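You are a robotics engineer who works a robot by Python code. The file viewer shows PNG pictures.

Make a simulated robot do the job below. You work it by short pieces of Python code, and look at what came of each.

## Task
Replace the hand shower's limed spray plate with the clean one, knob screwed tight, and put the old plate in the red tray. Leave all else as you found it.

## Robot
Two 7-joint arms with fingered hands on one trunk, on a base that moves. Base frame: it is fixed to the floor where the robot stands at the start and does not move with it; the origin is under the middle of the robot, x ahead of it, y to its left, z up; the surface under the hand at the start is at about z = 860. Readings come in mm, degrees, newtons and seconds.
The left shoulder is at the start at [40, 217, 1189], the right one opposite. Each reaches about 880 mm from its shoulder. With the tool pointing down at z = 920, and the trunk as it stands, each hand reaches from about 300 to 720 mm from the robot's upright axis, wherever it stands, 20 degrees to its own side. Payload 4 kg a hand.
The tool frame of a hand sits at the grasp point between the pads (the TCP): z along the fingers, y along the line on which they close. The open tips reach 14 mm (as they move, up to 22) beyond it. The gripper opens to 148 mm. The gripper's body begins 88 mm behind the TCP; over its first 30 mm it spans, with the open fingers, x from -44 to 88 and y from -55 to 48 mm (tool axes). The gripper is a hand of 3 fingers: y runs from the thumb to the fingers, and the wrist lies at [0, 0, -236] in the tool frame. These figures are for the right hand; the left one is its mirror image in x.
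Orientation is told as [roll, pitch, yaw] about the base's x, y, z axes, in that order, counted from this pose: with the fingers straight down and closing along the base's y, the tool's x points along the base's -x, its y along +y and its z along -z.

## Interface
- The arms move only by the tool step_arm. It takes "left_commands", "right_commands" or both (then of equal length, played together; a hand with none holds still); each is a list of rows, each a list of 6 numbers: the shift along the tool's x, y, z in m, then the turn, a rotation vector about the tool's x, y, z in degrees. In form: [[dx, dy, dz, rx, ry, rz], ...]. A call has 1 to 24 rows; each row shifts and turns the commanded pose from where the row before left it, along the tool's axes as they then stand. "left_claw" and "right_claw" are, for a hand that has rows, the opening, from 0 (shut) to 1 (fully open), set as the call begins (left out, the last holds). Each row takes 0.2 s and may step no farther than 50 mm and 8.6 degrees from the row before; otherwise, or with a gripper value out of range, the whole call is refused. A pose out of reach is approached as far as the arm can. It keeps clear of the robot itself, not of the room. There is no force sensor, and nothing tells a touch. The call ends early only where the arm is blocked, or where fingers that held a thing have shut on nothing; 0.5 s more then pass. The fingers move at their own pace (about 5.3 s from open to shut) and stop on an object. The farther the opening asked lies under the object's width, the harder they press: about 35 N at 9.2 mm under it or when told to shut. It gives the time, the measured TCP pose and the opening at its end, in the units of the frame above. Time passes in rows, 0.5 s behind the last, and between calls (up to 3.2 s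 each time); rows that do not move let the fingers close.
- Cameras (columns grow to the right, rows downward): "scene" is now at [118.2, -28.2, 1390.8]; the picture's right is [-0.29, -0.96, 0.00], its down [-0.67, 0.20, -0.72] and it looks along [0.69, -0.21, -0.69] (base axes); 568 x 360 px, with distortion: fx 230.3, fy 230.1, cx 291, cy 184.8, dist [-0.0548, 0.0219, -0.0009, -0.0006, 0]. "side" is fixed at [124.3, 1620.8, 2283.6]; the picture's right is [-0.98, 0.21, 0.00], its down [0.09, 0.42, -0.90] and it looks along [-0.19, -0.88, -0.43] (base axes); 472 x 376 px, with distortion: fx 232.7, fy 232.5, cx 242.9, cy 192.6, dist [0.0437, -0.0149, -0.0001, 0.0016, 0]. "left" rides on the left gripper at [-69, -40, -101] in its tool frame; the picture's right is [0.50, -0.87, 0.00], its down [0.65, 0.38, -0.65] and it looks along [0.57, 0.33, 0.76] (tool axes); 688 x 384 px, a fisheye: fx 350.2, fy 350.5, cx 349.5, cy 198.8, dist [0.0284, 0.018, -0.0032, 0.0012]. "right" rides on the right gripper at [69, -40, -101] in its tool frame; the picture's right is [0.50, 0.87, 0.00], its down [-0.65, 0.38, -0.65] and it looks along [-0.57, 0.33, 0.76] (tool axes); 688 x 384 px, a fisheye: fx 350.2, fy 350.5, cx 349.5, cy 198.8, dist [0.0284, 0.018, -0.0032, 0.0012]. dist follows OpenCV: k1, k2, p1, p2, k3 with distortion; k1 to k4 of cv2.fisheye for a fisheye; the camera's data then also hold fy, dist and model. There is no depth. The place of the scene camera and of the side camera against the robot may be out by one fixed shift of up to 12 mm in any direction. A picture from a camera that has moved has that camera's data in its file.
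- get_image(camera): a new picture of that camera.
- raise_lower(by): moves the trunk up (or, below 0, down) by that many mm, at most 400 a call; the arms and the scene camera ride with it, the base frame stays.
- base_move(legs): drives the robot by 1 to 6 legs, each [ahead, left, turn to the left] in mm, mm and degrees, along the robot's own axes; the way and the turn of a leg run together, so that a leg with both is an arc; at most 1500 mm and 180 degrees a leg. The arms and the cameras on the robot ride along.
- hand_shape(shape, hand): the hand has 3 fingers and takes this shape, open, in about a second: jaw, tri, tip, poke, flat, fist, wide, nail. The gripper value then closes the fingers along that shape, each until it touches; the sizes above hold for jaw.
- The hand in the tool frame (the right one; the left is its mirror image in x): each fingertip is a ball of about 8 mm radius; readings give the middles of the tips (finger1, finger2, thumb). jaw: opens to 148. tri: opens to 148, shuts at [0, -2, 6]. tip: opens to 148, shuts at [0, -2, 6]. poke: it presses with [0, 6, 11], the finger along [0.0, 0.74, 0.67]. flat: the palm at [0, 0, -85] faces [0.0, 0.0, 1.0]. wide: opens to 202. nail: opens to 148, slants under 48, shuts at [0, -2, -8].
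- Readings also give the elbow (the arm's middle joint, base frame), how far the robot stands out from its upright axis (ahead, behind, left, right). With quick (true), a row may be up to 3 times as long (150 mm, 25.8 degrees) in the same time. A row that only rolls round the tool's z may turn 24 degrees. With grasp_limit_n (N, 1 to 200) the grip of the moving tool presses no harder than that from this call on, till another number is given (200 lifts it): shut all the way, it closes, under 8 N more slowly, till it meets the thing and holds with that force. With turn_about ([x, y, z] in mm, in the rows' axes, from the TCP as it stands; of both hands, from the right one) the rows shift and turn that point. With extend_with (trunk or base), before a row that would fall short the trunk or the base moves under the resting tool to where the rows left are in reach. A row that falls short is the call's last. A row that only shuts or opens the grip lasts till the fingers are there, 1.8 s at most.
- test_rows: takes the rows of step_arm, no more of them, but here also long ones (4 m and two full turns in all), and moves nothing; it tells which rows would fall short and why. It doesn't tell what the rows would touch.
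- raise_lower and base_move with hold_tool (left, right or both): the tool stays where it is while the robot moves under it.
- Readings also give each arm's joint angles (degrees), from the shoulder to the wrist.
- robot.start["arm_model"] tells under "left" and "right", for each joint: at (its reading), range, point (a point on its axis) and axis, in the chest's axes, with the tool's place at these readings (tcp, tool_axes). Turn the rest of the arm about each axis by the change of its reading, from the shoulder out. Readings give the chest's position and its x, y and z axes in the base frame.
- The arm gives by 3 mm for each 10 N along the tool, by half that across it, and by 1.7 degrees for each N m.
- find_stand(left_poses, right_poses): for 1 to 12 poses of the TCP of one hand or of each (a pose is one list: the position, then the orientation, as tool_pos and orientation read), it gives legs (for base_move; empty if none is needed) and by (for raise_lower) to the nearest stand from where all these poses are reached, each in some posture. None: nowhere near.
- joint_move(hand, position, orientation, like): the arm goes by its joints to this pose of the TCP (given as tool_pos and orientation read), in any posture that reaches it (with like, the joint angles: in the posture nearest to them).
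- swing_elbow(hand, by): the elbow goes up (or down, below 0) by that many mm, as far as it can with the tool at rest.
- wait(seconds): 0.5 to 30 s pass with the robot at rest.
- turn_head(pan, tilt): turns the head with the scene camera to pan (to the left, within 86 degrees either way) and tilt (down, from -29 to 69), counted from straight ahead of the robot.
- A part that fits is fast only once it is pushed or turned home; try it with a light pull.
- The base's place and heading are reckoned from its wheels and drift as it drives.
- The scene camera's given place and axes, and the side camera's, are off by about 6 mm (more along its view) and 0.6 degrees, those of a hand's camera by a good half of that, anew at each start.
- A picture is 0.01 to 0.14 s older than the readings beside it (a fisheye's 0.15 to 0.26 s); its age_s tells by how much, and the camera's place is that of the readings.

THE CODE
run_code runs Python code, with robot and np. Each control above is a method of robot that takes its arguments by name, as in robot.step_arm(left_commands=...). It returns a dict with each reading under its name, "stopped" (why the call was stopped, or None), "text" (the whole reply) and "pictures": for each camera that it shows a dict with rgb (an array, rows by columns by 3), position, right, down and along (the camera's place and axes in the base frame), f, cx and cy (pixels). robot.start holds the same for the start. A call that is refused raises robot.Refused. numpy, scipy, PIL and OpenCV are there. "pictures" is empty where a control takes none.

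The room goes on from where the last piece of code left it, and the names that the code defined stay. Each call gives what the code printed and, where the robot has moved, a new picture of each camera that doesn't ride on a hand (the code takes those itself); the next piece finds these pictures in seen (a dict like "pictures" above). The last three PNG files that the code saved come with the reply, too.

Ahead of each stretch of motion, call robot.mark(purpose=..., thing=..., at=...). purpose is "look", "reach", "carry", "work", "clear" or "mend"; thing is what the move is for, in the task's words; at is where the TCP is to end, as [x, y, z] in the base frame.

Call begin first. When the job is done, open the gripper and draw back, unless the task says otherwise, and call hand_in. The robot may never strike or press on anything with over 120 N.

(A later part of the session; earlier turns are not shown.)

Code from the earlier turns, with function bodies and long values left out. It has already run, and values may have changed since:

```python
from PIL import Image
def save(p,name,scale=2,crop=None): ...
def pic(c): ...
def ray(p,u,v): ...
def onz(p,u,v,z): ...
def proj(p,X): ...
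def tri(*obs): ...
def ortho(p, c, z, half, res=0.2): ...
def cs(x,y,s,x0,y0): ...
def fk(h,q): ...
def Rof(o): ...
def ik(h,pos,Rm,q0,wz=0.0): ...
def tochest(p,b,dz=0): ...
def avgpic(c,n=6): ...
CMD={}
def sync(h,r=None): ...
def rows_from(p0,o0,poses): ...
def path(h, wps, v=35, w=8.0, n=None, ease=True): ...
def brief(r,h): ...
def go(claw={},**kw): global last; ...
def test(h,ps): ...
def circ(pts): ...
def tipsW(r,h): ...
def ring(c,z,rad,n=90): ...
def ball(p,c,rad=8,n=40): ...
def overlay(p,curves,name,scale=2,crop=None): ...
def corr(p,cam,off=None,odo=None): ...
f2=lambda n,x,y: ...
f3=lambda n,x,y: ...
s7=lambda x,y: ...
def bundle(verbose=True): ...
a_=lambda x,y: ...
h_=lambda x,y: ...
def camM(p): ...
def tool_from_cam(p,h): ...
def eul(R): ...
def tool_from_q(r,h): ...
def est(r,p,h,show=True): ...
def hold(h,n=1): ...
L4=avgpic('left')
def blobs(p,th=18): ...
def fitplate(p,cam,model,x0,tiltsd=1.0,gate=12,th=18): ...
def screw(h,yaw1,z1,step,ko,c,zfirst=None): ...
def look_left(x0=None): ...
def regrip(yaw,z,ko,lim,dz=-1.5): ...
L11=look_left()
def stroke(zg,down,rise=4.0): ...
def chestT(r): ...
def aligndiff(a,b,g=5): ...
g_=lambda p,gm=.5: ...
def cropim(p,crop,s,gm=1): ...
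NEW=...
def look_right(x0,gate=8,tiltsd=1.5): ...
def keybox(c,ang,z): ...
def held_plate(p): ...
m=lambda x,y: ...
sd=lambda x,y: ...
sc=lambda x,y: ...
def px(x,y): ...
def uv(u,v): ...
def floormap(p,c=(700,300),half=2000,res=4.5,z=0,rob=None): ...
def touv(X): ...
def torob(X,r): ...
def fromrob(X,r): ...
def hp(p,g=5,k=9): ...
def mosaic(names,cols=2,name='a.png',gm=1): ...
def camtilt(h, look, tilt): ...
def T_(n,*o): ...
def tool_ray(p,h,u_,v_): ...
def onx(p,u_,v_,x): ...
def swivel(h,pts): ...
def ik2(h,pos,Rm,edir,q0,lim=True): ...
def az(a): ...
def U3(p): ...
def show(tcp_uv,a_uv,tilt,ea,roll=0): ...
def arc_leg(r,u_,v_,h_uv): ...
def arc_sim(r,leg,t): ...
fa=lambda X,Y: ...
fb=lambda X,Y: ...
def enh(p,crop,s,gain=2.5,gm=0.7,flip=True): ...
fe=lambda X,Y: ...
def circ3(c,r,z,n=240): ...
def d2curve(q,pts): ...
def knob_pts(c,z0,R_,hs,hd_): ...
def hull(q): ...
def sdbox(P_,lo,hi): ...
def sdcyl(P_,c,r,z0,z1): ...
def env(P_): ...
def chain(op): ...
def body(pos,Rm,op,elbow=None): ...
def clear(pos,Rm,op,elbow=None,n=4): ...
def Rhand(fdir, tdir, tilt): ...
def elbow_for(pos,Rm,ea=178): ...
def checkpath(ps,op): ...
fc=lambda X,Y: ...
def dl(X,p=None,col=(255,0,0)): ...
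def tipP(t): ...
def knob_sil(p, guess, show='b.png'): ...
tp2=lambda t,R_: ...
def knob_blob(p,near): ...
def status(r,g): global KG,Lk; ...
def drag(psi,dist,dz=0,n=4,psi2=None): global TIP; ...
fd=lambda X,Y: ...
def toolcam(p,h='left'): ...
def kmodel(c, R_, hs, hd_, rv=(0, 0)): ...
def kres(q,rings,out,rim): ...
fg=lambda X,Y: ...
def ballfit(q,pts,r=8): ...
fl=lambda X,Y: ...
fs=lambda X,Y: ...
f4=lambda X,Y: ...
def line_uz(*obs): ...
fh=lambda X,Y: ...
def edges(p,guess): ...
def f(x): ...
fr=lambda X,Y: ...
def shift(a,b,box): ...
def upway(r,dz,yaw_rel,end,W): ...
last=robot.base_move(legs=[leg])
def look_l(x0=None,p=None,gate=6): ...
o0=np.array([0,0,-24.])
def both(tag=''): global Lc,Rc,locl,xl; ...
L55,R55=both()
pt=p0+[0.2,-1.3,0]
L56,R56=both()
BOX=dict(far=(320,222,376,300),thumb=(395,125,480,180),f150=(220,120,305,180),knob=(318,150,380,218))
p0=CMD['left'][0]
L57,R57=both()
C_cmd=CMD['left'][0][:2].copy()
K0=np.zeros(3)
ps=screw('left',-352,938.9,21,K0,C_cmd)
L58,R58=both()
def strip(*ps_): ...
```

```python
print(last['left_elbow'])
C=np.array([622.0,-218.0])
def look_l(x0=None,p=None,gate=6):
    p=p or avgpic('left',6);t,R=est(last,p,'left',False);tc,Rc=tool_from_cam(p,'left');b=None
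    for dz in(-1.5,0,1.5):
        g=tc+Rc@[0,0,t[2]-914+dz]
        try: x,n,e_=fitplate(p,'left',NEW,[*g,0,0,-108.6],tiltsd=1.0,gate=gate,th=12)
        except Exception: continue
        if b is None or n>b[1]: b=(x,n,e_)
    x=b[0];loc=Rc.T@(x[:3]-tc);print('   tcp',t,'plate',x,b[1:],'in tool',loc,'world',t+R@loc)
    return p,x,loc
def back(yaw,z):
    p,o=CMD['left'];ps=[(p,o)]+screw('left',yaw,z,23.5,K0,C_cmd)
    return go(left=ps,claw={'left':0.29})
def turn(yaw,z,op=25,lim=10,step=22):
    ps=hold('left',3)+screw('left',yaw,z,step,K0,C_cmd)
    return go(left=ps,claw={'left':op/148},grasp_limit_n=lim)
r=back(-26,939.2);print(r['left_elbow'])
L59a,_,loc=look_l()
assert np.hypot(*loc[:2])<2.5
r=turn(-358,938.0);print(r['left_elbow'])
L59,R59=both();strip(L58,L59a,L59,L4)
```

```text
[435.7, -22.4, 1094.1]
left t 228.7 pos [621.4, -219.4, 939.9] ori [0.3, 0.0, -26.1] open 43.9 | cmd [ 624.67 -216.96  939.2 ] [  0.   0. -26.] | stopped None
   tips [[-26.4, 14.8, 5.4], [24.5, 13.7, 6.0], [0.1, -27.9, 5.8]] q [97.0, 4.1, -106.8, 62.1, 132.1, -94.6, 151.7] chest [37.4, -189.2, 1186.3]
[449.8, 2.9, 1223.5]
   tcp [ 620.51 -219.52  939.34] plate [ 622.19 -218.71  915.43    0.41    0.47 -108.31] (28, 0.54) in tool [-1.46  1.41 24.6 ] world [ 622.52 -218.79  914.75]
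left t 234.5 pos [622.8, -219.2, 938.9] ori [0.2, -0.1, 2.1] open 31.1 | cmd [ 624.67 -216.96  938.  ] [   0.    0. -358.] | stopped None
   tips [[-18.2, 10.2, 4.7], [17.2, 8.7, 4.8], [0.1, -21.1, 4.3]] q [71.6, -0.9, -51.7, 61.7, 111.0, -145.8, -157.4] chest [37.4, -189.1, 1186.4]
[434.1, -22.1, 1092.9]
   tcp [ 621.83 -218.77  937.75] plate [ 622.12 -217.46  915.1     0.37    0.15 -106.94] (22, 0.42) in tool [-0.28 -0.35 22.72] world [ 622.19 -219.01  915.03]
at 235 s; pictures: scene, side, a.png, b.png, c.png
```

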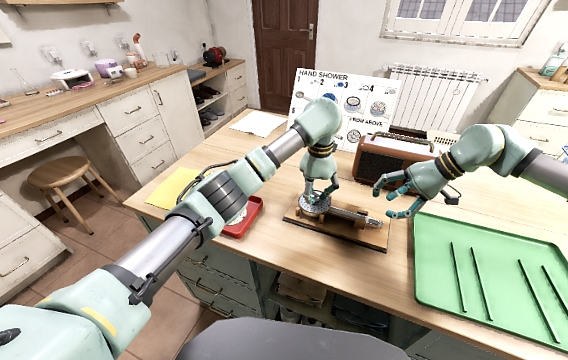

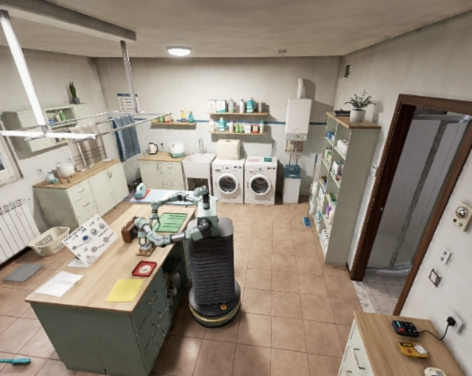

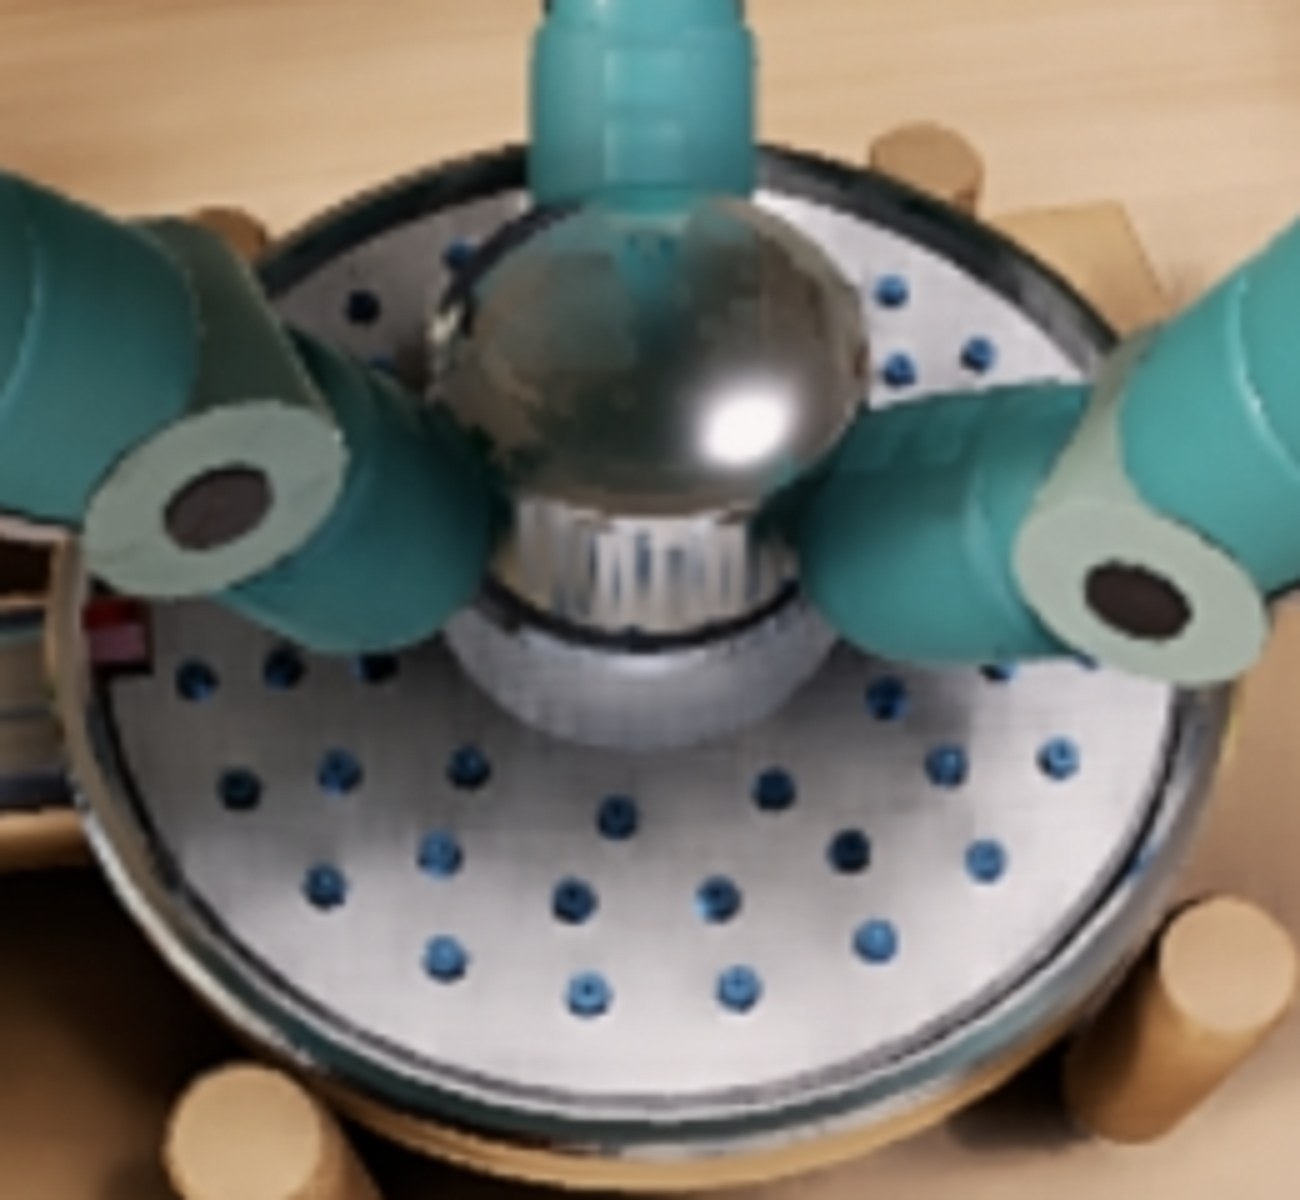

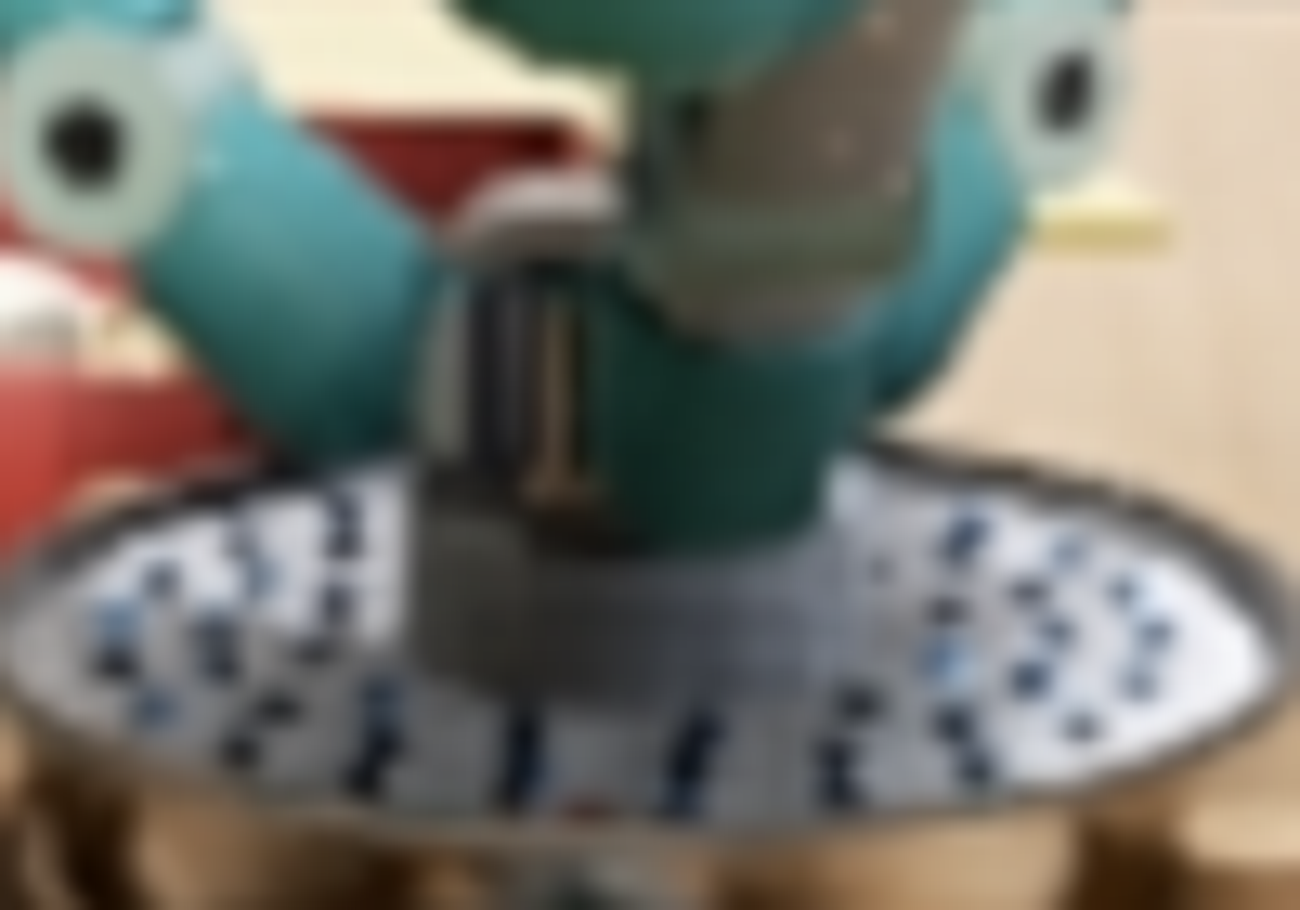

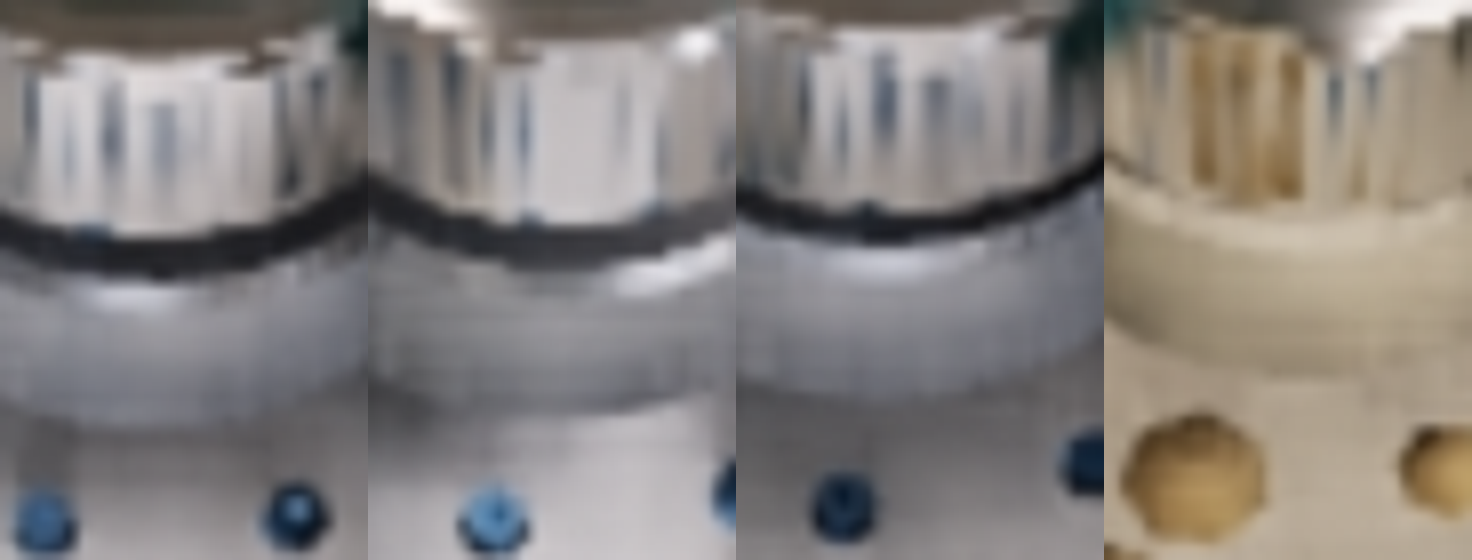

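```python
C_cmd=C_cmd+[0.4,0.2]
r=back(-18,940.8)
L60a,_,loc=look_l()
assert np.hypot(*loc[:2])<2.8
r=turn(-358,939.4)
L60,R60=both();strip(L59,L60a,L60,L4)
```

```text
left t 239.2 pos [621.9, -217.3, 941.6] ori [0.0, 0.0, -17.9] open 43.8 | cmd [ 625.07 -216.76  940.8 ] [  0.   0. -18.] | stopped None
   tips [[-25.8, 14.9, 6.2], [24.8, 15.5, 5.8], [-0.7, -29.2, 5.7]] q [98.3, 3.9, -109.3, 62.0, 133.8, -92.7, 158.3] chest [37.4, -188.9, 1186.5]
   tcp [ 621.16 -217.45  940.91] plate [ 621.63 -217.89  914.24    0.6     0.38 -106.22] (27, 0.43) in tool [-1.2  -0.51 26.91] world [ 622.2  -218.27  913.99]
left t 244.7 pos [621.6, -217.3, 940.4] ori [0.3, -0.1, 2.2] open 28.9 | cmd [ 625.07 -216.76  939.4 ] [   0.    0. -358.] | stopped None
   tips [[-18.1, 10.1, 4.4], [17.2, 9.8, 4.4], [0.5, -20.0, 5.2]] q [71.9, -0.8, -51.7, 61.7, 111.7, -146.3, -156.9] chest [36.7, -187.4, 1186.8]
   tcp [ 620.68 -217.23  939.98] plate [ 620.68 -217.01  914.7     0.73    0.43 -107.59] (28, 0.51) in tool [-0.76 -0.01 25.01] world [ 621.48 -217.08  914.98]
at 245 s; pictures: scene, side, a.png, b.png, c.png
```

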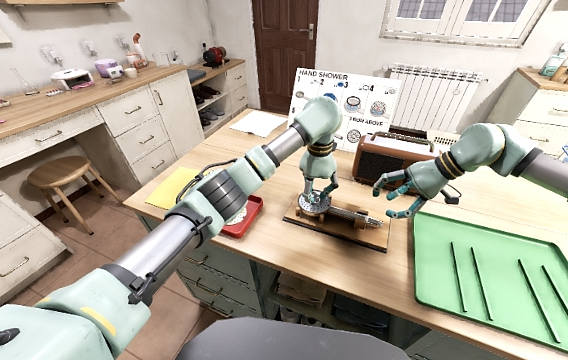

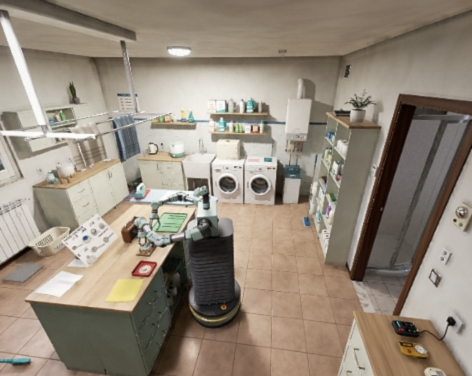

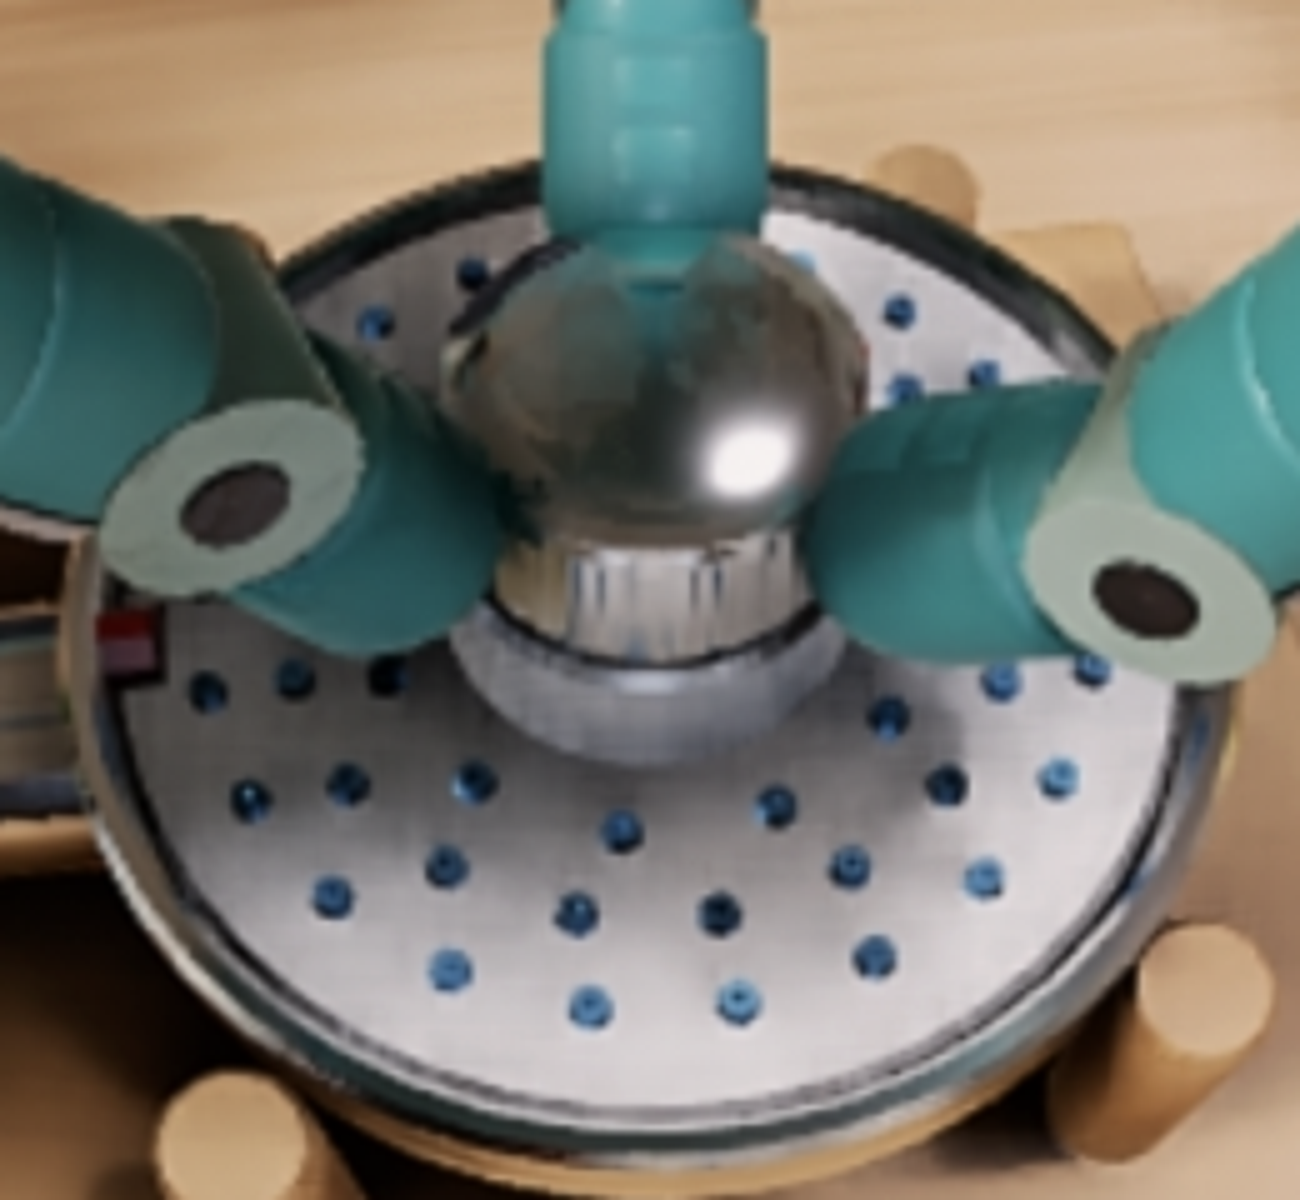

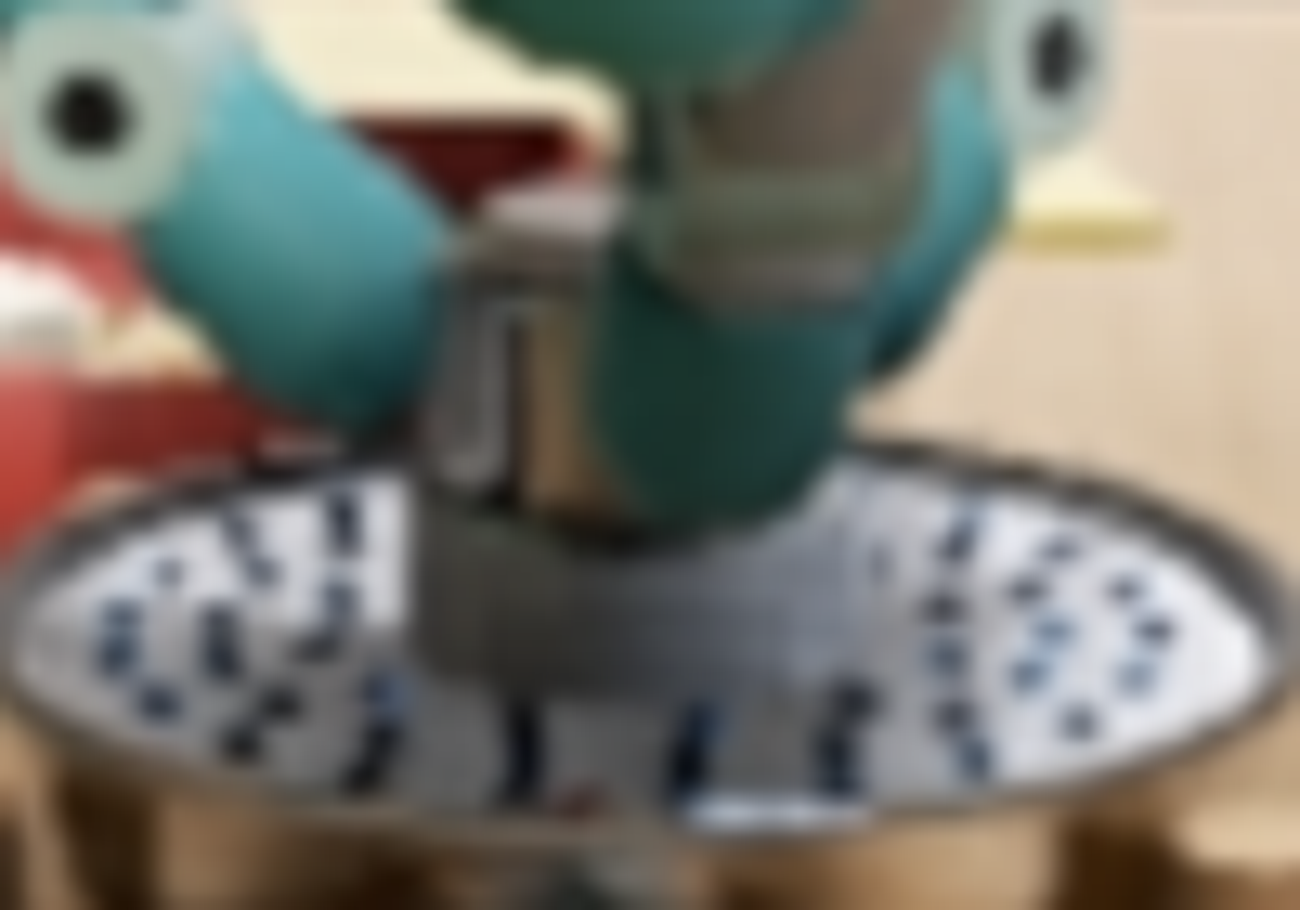

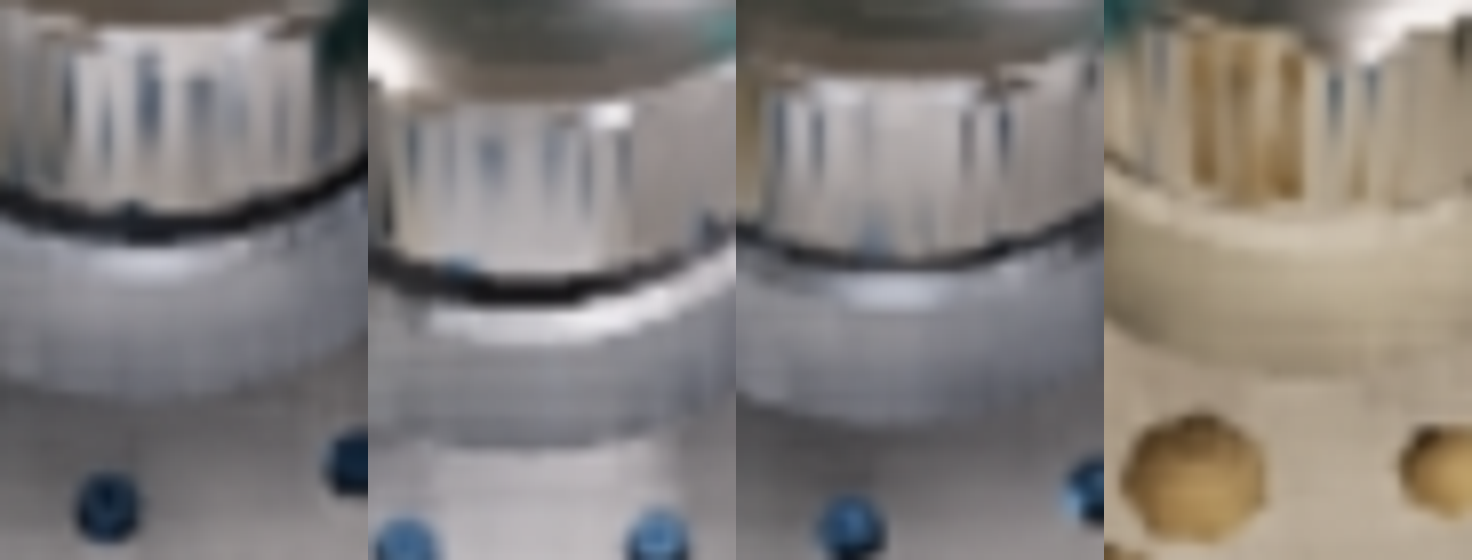

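```python
C_cmd=C_cmd+[0.7,-0.4]
r=back(-18,939.4)
L61a,_,loc=look_l()
assert np.hypot(*loc[:2])<2.8
r=turn(-358,938.2,op=24.5,lim=12)
L61,R61=both();strip(L60,L61a,L61,L4)
for n,b in BOX.items(): print(n,shift(L60,L61,b))
```

```text
left t 249.6 pos [621.7, -217.4, 940.9] ori [0.3, 0.2, -17.8] open 42.0 | cmd [ 625.77 -217.16  939.4 ] [  0.   0. -18.] | stopped None
   tips [[-27.0, 14.9, 6.3], [25.5, 14.1, 5.0], [0.4, -28.9, 5.9]] q [97.3, 3.9, -107.4, 61.5, 132.8, -94.5, 159.2] chest [37.6, -188.3, 1187.8]
   tcp [ 621.37 -217.66  940.89] plate [ 622.06 -217.51  915.67    0.37    0.56 -106.49] (27, 0.43) in tool [-1.11  0.35 25.58] world [ 622.53 -217.52  915.31]
left t 254.9 pos [622.4, -218.3, 937.5] ori [0.4, 0.0, 2.0] open 29.5 | cmd [ 625.77 -217.16  938.2 ] [   0.    0. -358.] | stopped None
   tips [[-17.5, 10.2, 5.3], [16.8, 9.2, 4.1], [0.0, -19.7, 4.4]] q [71.3, -1.3, -50.7, 61.2, 110.7, -146.9, -157.3] chest [37.6, -188.5, 1188.0]
   tcp [ 621.89 -218.    937.75] plate [ 621.5  -216.91  915.49    0.2     0.34 -107.37] (25, 0.47) in tool [-0.16  0.23 22.67] world [ 622.06 -217.61  915.08]
far (array([-0.26,  1.76]), 0.948)
thumb (array([0.14, 1.15]), 0.943)
f150 (array([1.83, 0.24]), 0.941)
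knob (array([0.38, 3.22]), 0.987)
at 255 s; pictures: scene, side, a.png, b.png, c.png
```

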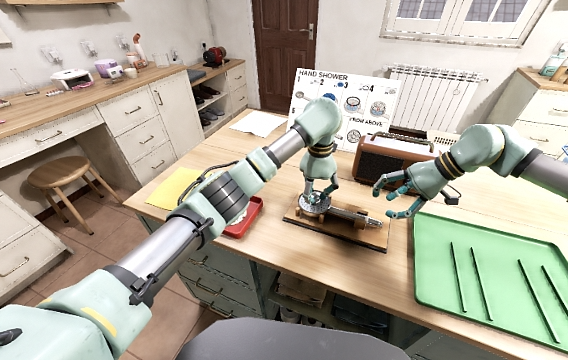

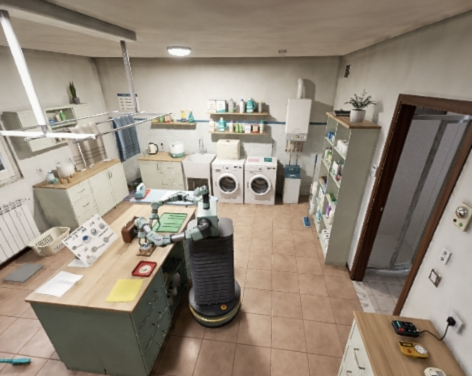

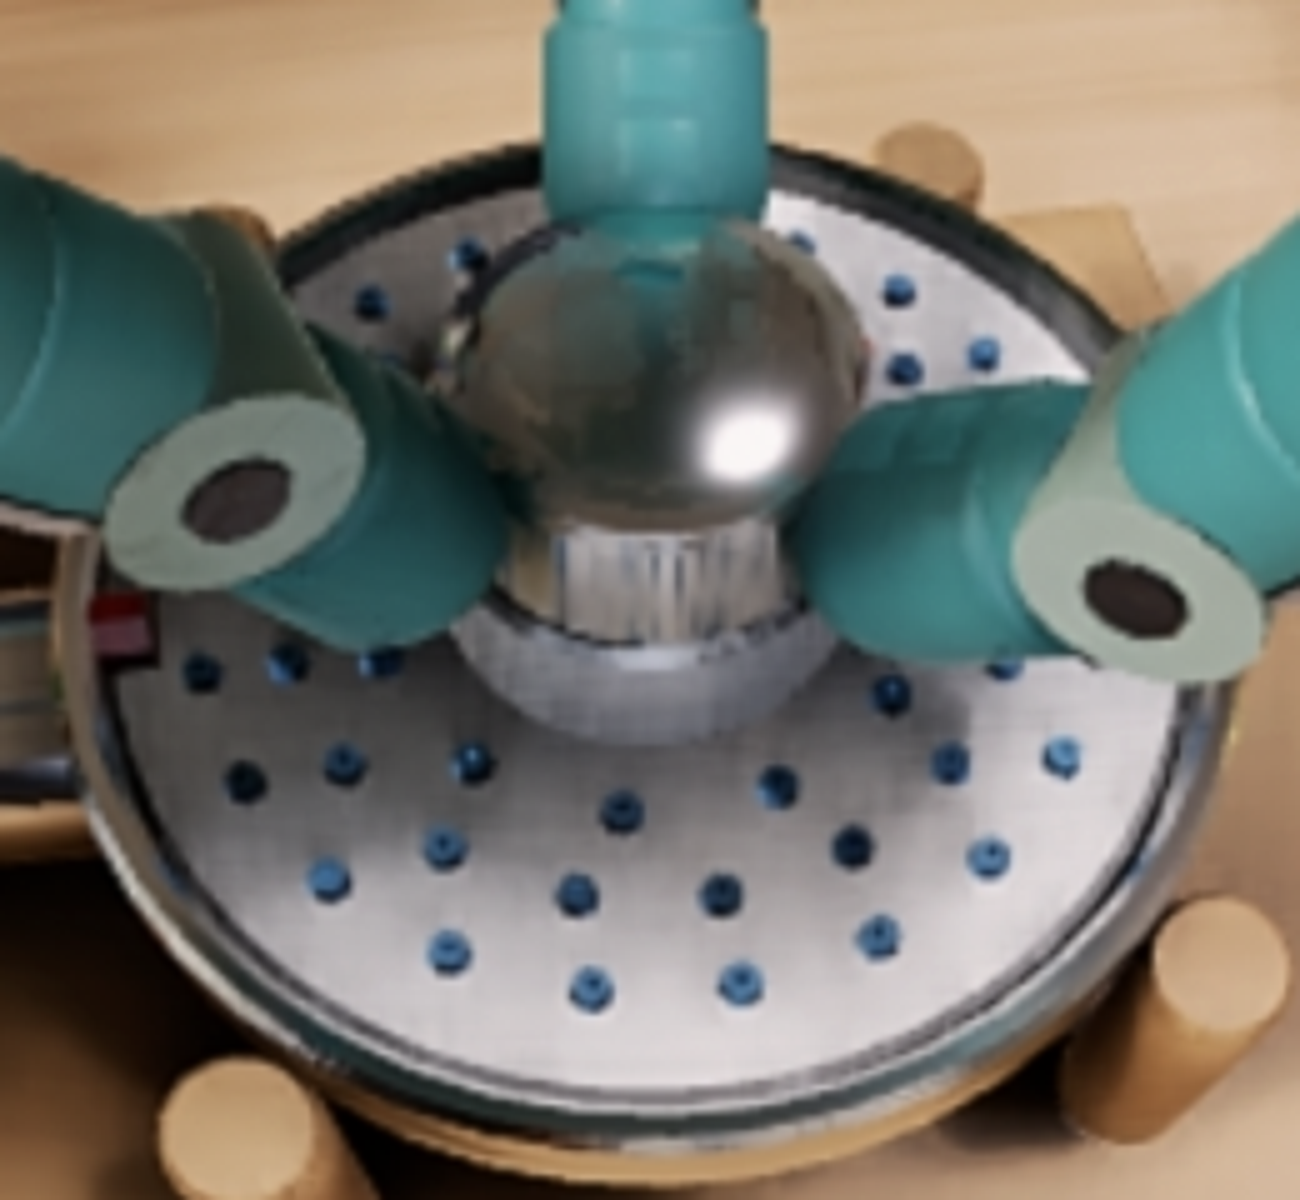

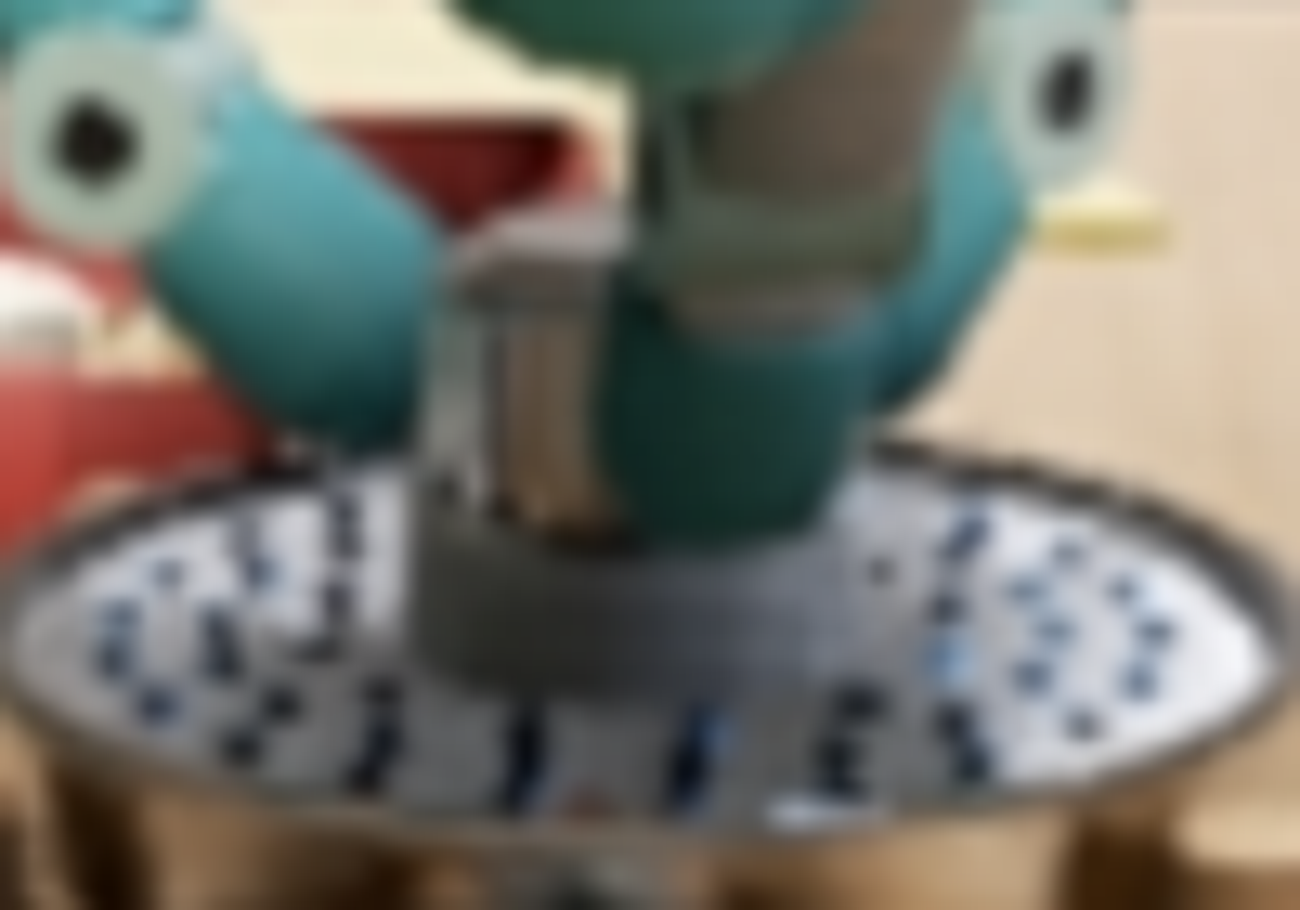

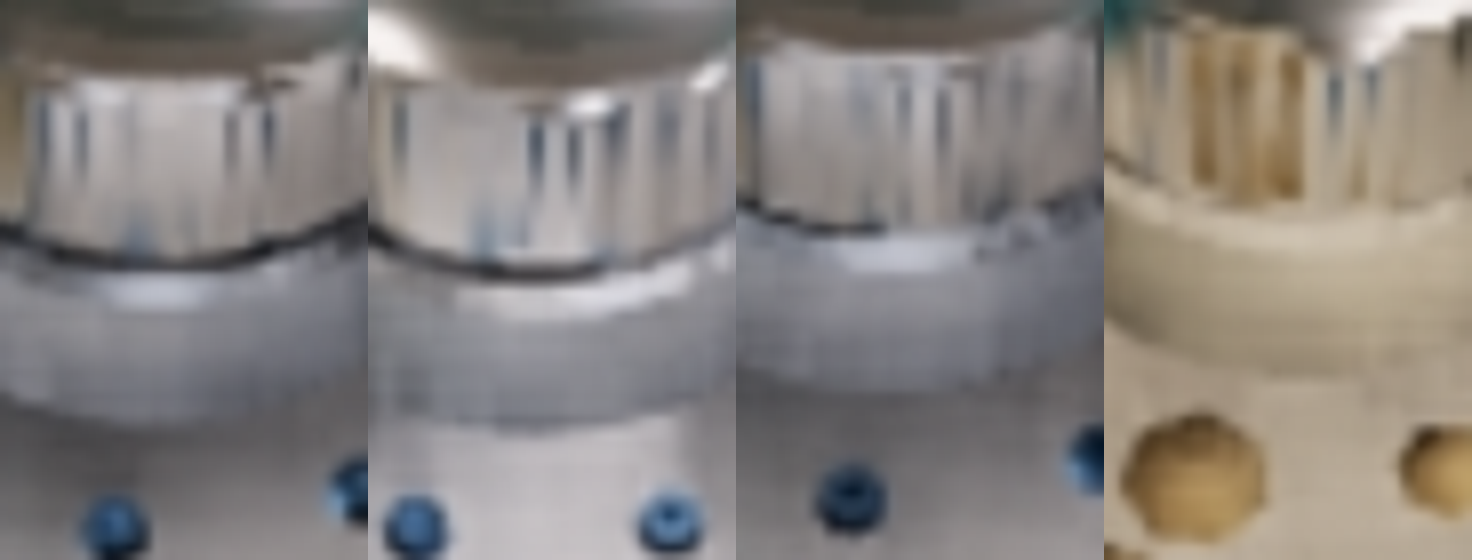

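```python
r=back(-30,938.7)
L62a,_,loc=look_l()
assert np.hypot(*loc[:2])<2.8
r=go(left=hold('left',1),claw={'left':21/148},grasp_limit_n=20)
L62b,_,loc=look_l();R62b=avgpic('right',8)
r=go(left=screw('left',-140,938.3,16,K0,C_cmd))
L62,R62=both()
def pair(*ps_,name='c.png'): Image.fromarray(np.hstack([enh(p,(268,95,428,300),3,1,.9) for p in ps_])).save(name)
pair(L62a,L62b,L62)
for n,b in BOX.items(): print(n,shift(L62b,L62,b))
print('handle end',shift(R62b,R62,(355,0,412,40)),'cradle',shift(R62b,R62,(322,40,345,110)))
```

```text
left t 259.6 pos [623.4, -218.2, 938.0] ori [0.4, 0.1, -29.7] open 43.7 | cmd [ 625.77 -217.16  938.7 ] [  0.   0. -30.] | stopped None
   tips [[-25.7, 15.0, 5.6], [25.1, 14.6, 6.4], [0.4, -29.3, 6.0]] q [96.3, 4.2, -105.6, 61.7, 131.3, -95.6, 148.2] chest [37.6, -188.3, 1187.7]
   tcp [ 622.16 -217.52  938.31] plate [ 621.63 -216.67  915.13    0.37    0.21 -106.09] (27, 0.4) in tool [-0.34 -0.43 23.14] world [ 622.34 -217.92  915.17]
left t 261.1 pos [622.3, -218.0, 937.0] ori [0.4, 0.2, -30.0] open 29.3 | cmd [ 625.77 -217.16  938.7 ] [  0.   0. -30.] | stopped None
   tips [[-18.3, 9.8, 4.1], [15.5, 10.2, 4.1], [-0.5, -18.9, 4.6]] q [96.2, 4.1, -105.6, 61.6, 131.3, -95.7, 148.0] chest [37.8, -188.4, 1187.7]
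   tcp [ 621.47 -217.91  937.86] plate [ 621.29 -217.39  916.42    0.64    0.68 -106.45] (25, 0.51) in tool [-0.63  0.05 22.5 ] world [ 622.09 -218.02  915.36]
left t 263.3 pos [622.1, -218.3, 936.8] ori [-0.3, 0.2, -139.7] open 28.2 | cmd [ 625.77 -217.16  938.3 ] [   0.    0. -140.] | stopped None
   tips [[-16.2, 9.9, 3.4], [17.0, 8.7, 4.6], [-0.5, -18.9, 4.6]] q [86.6, 5.0, -85.3, 61.6, 121.5, -112.7, 47.0] chest [37.9, -188.3, 1187.7]
   tcp [ 621.69 -218.7   937.6 ] plate [ 621.46 -219.43  916.31    0.24   -0.53 -107.5 ] (24, 0.36) in tool [-0.72  0.57 21.91] world [ 621.52 -219.48  915.68]
far (array([2.6 , 0.72]), 0.807)
thumb (array([-1.16,  6.3 ]), 0.193)
f150 (array([1.08, 2.1 ]), 0.611)
knob None
handle end (array([ 3.1 , -0.59]), 0.968) cradle (array([0.63, 0.32]), 0.932)
at 263 s; pictures: scene, side, a.png, b.png, c.png
```

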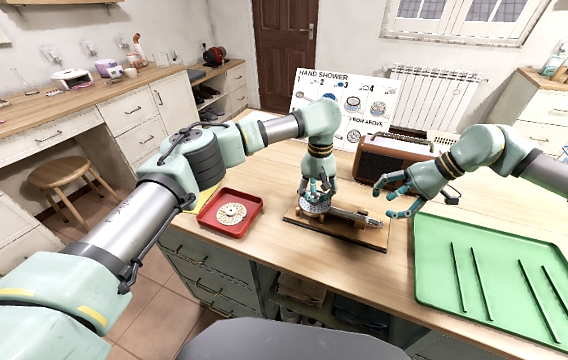

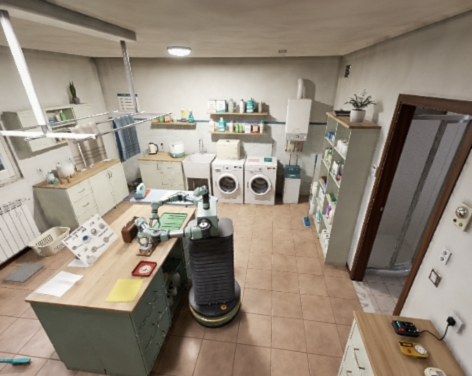

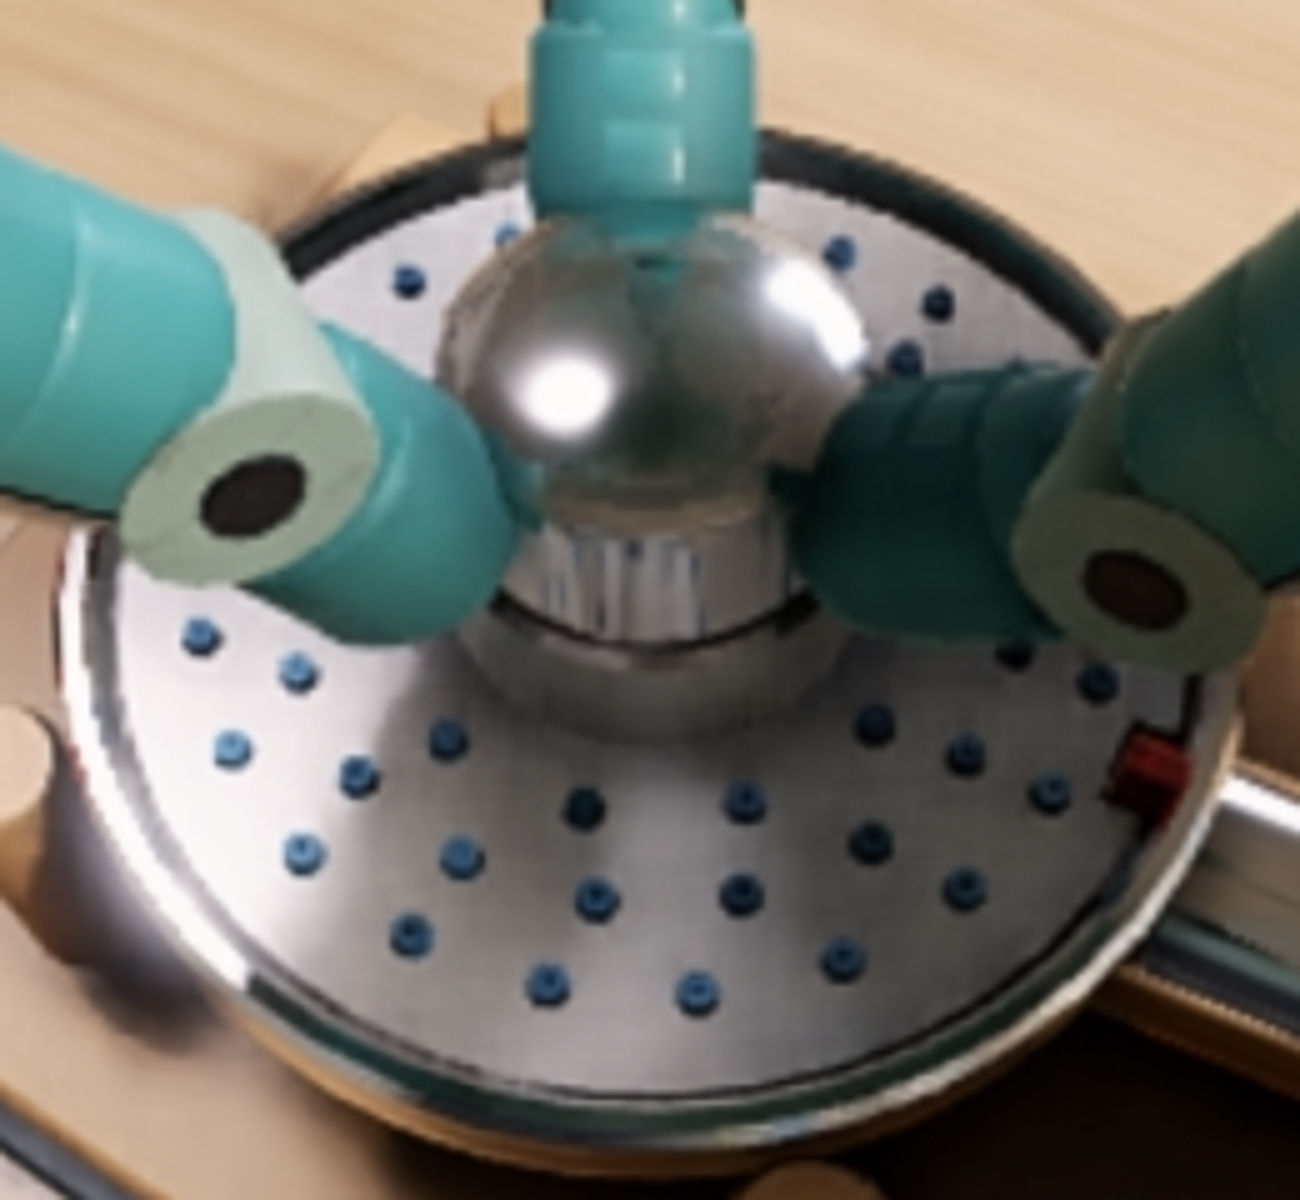

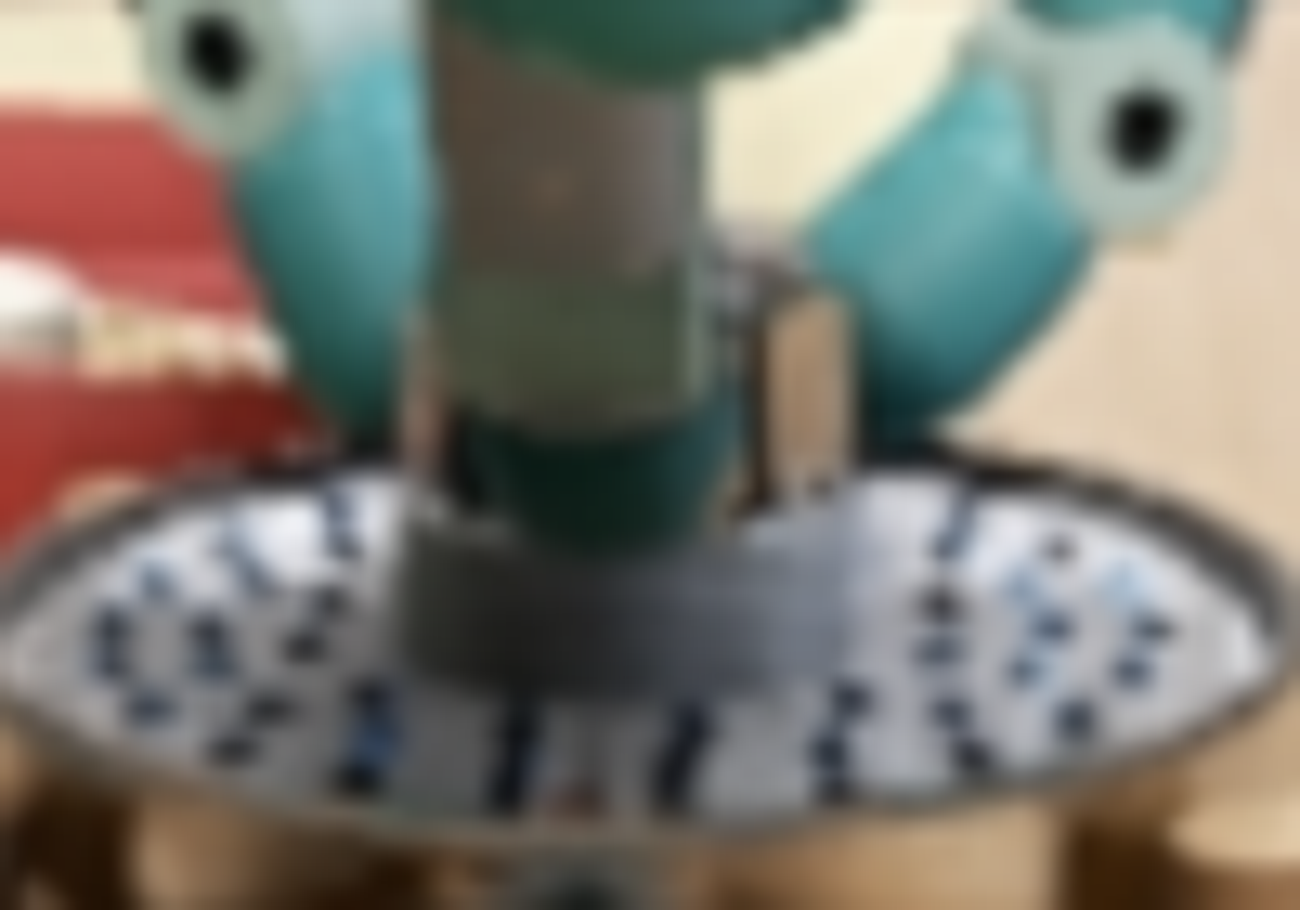

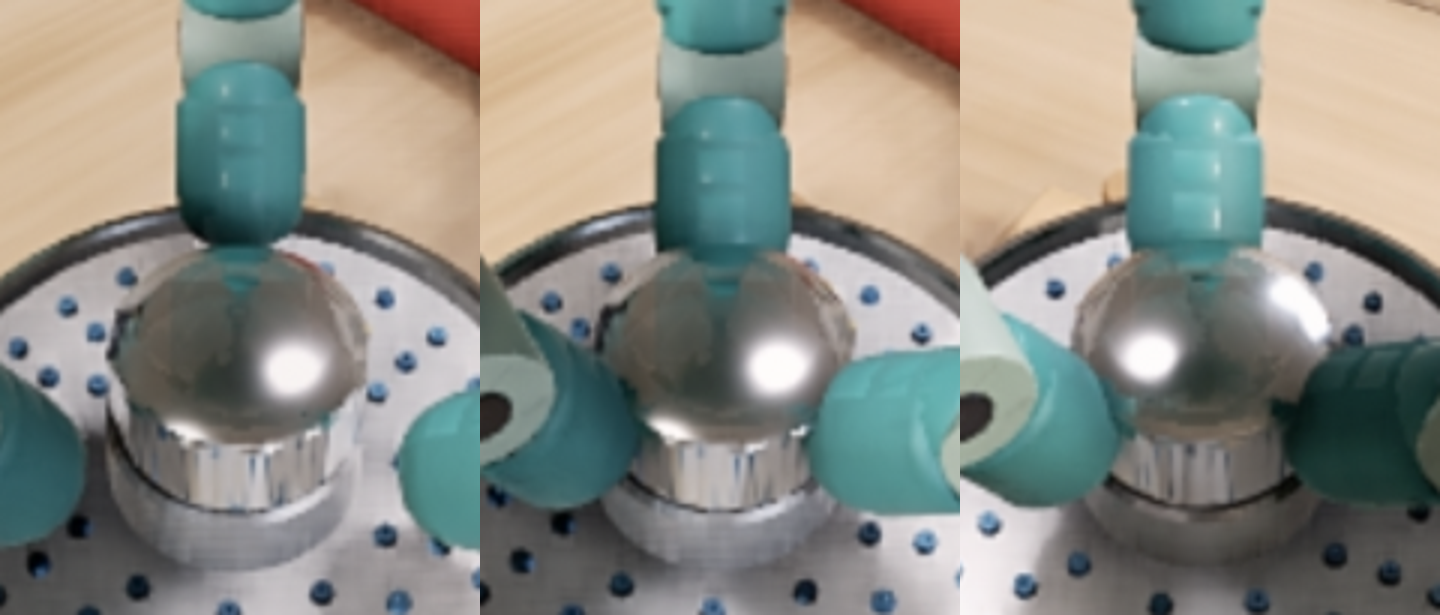

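```python
r=go(left=screw('left',-190,938.2,12,K0,C_cmd))
L63,R63=both()
pair(L62b,L62,L63)
print('far',shift(L62b,L63,(320,262,376,330)),shift(L62b,L62,(320,262,376,330)))
print('handle end',shift(R62b,R63,(355,0,412,40)),'cradle',shift(R62b,R63,(322,40,345,110)))
```

```text
left t 265.1 pos [622.5, -217.6, 937.0] ori [-0.2, -0.1, 170.7] open 28.2 | cmd [ 625.77 -217.16  938.2 ] [   0.    0. -190.] | stopped None
   tips [[-16.0, 10.8, 3.7], [18.2, 8.3, 4.0], [-0.5, -18.9, 4.6]] q [82.8, 4.5, -77.3, 61.6, 118.4, -120.0, 0.5] chest [38.0, -188.4, 1187.7]
   tcp [ 622.18 -218.17  937.2 ] plate [ 622.5  -219.2   915.33   -0.1    -1.73 -107.78] (25, 0.31) in tool [ 0.09  0.71 21.79] world [ 622.17 -218.78  915.41]
far (array([5.74, 1.72]), 0.746) (array([3.69, 0.61]), 0.557)
handle end (array([3.1 , 0.57]), 0.966) cradle (array([0.83, 0.14]), 0.907)
at 265 s; pictures: scene, side, a.png, b.png, c.png
```

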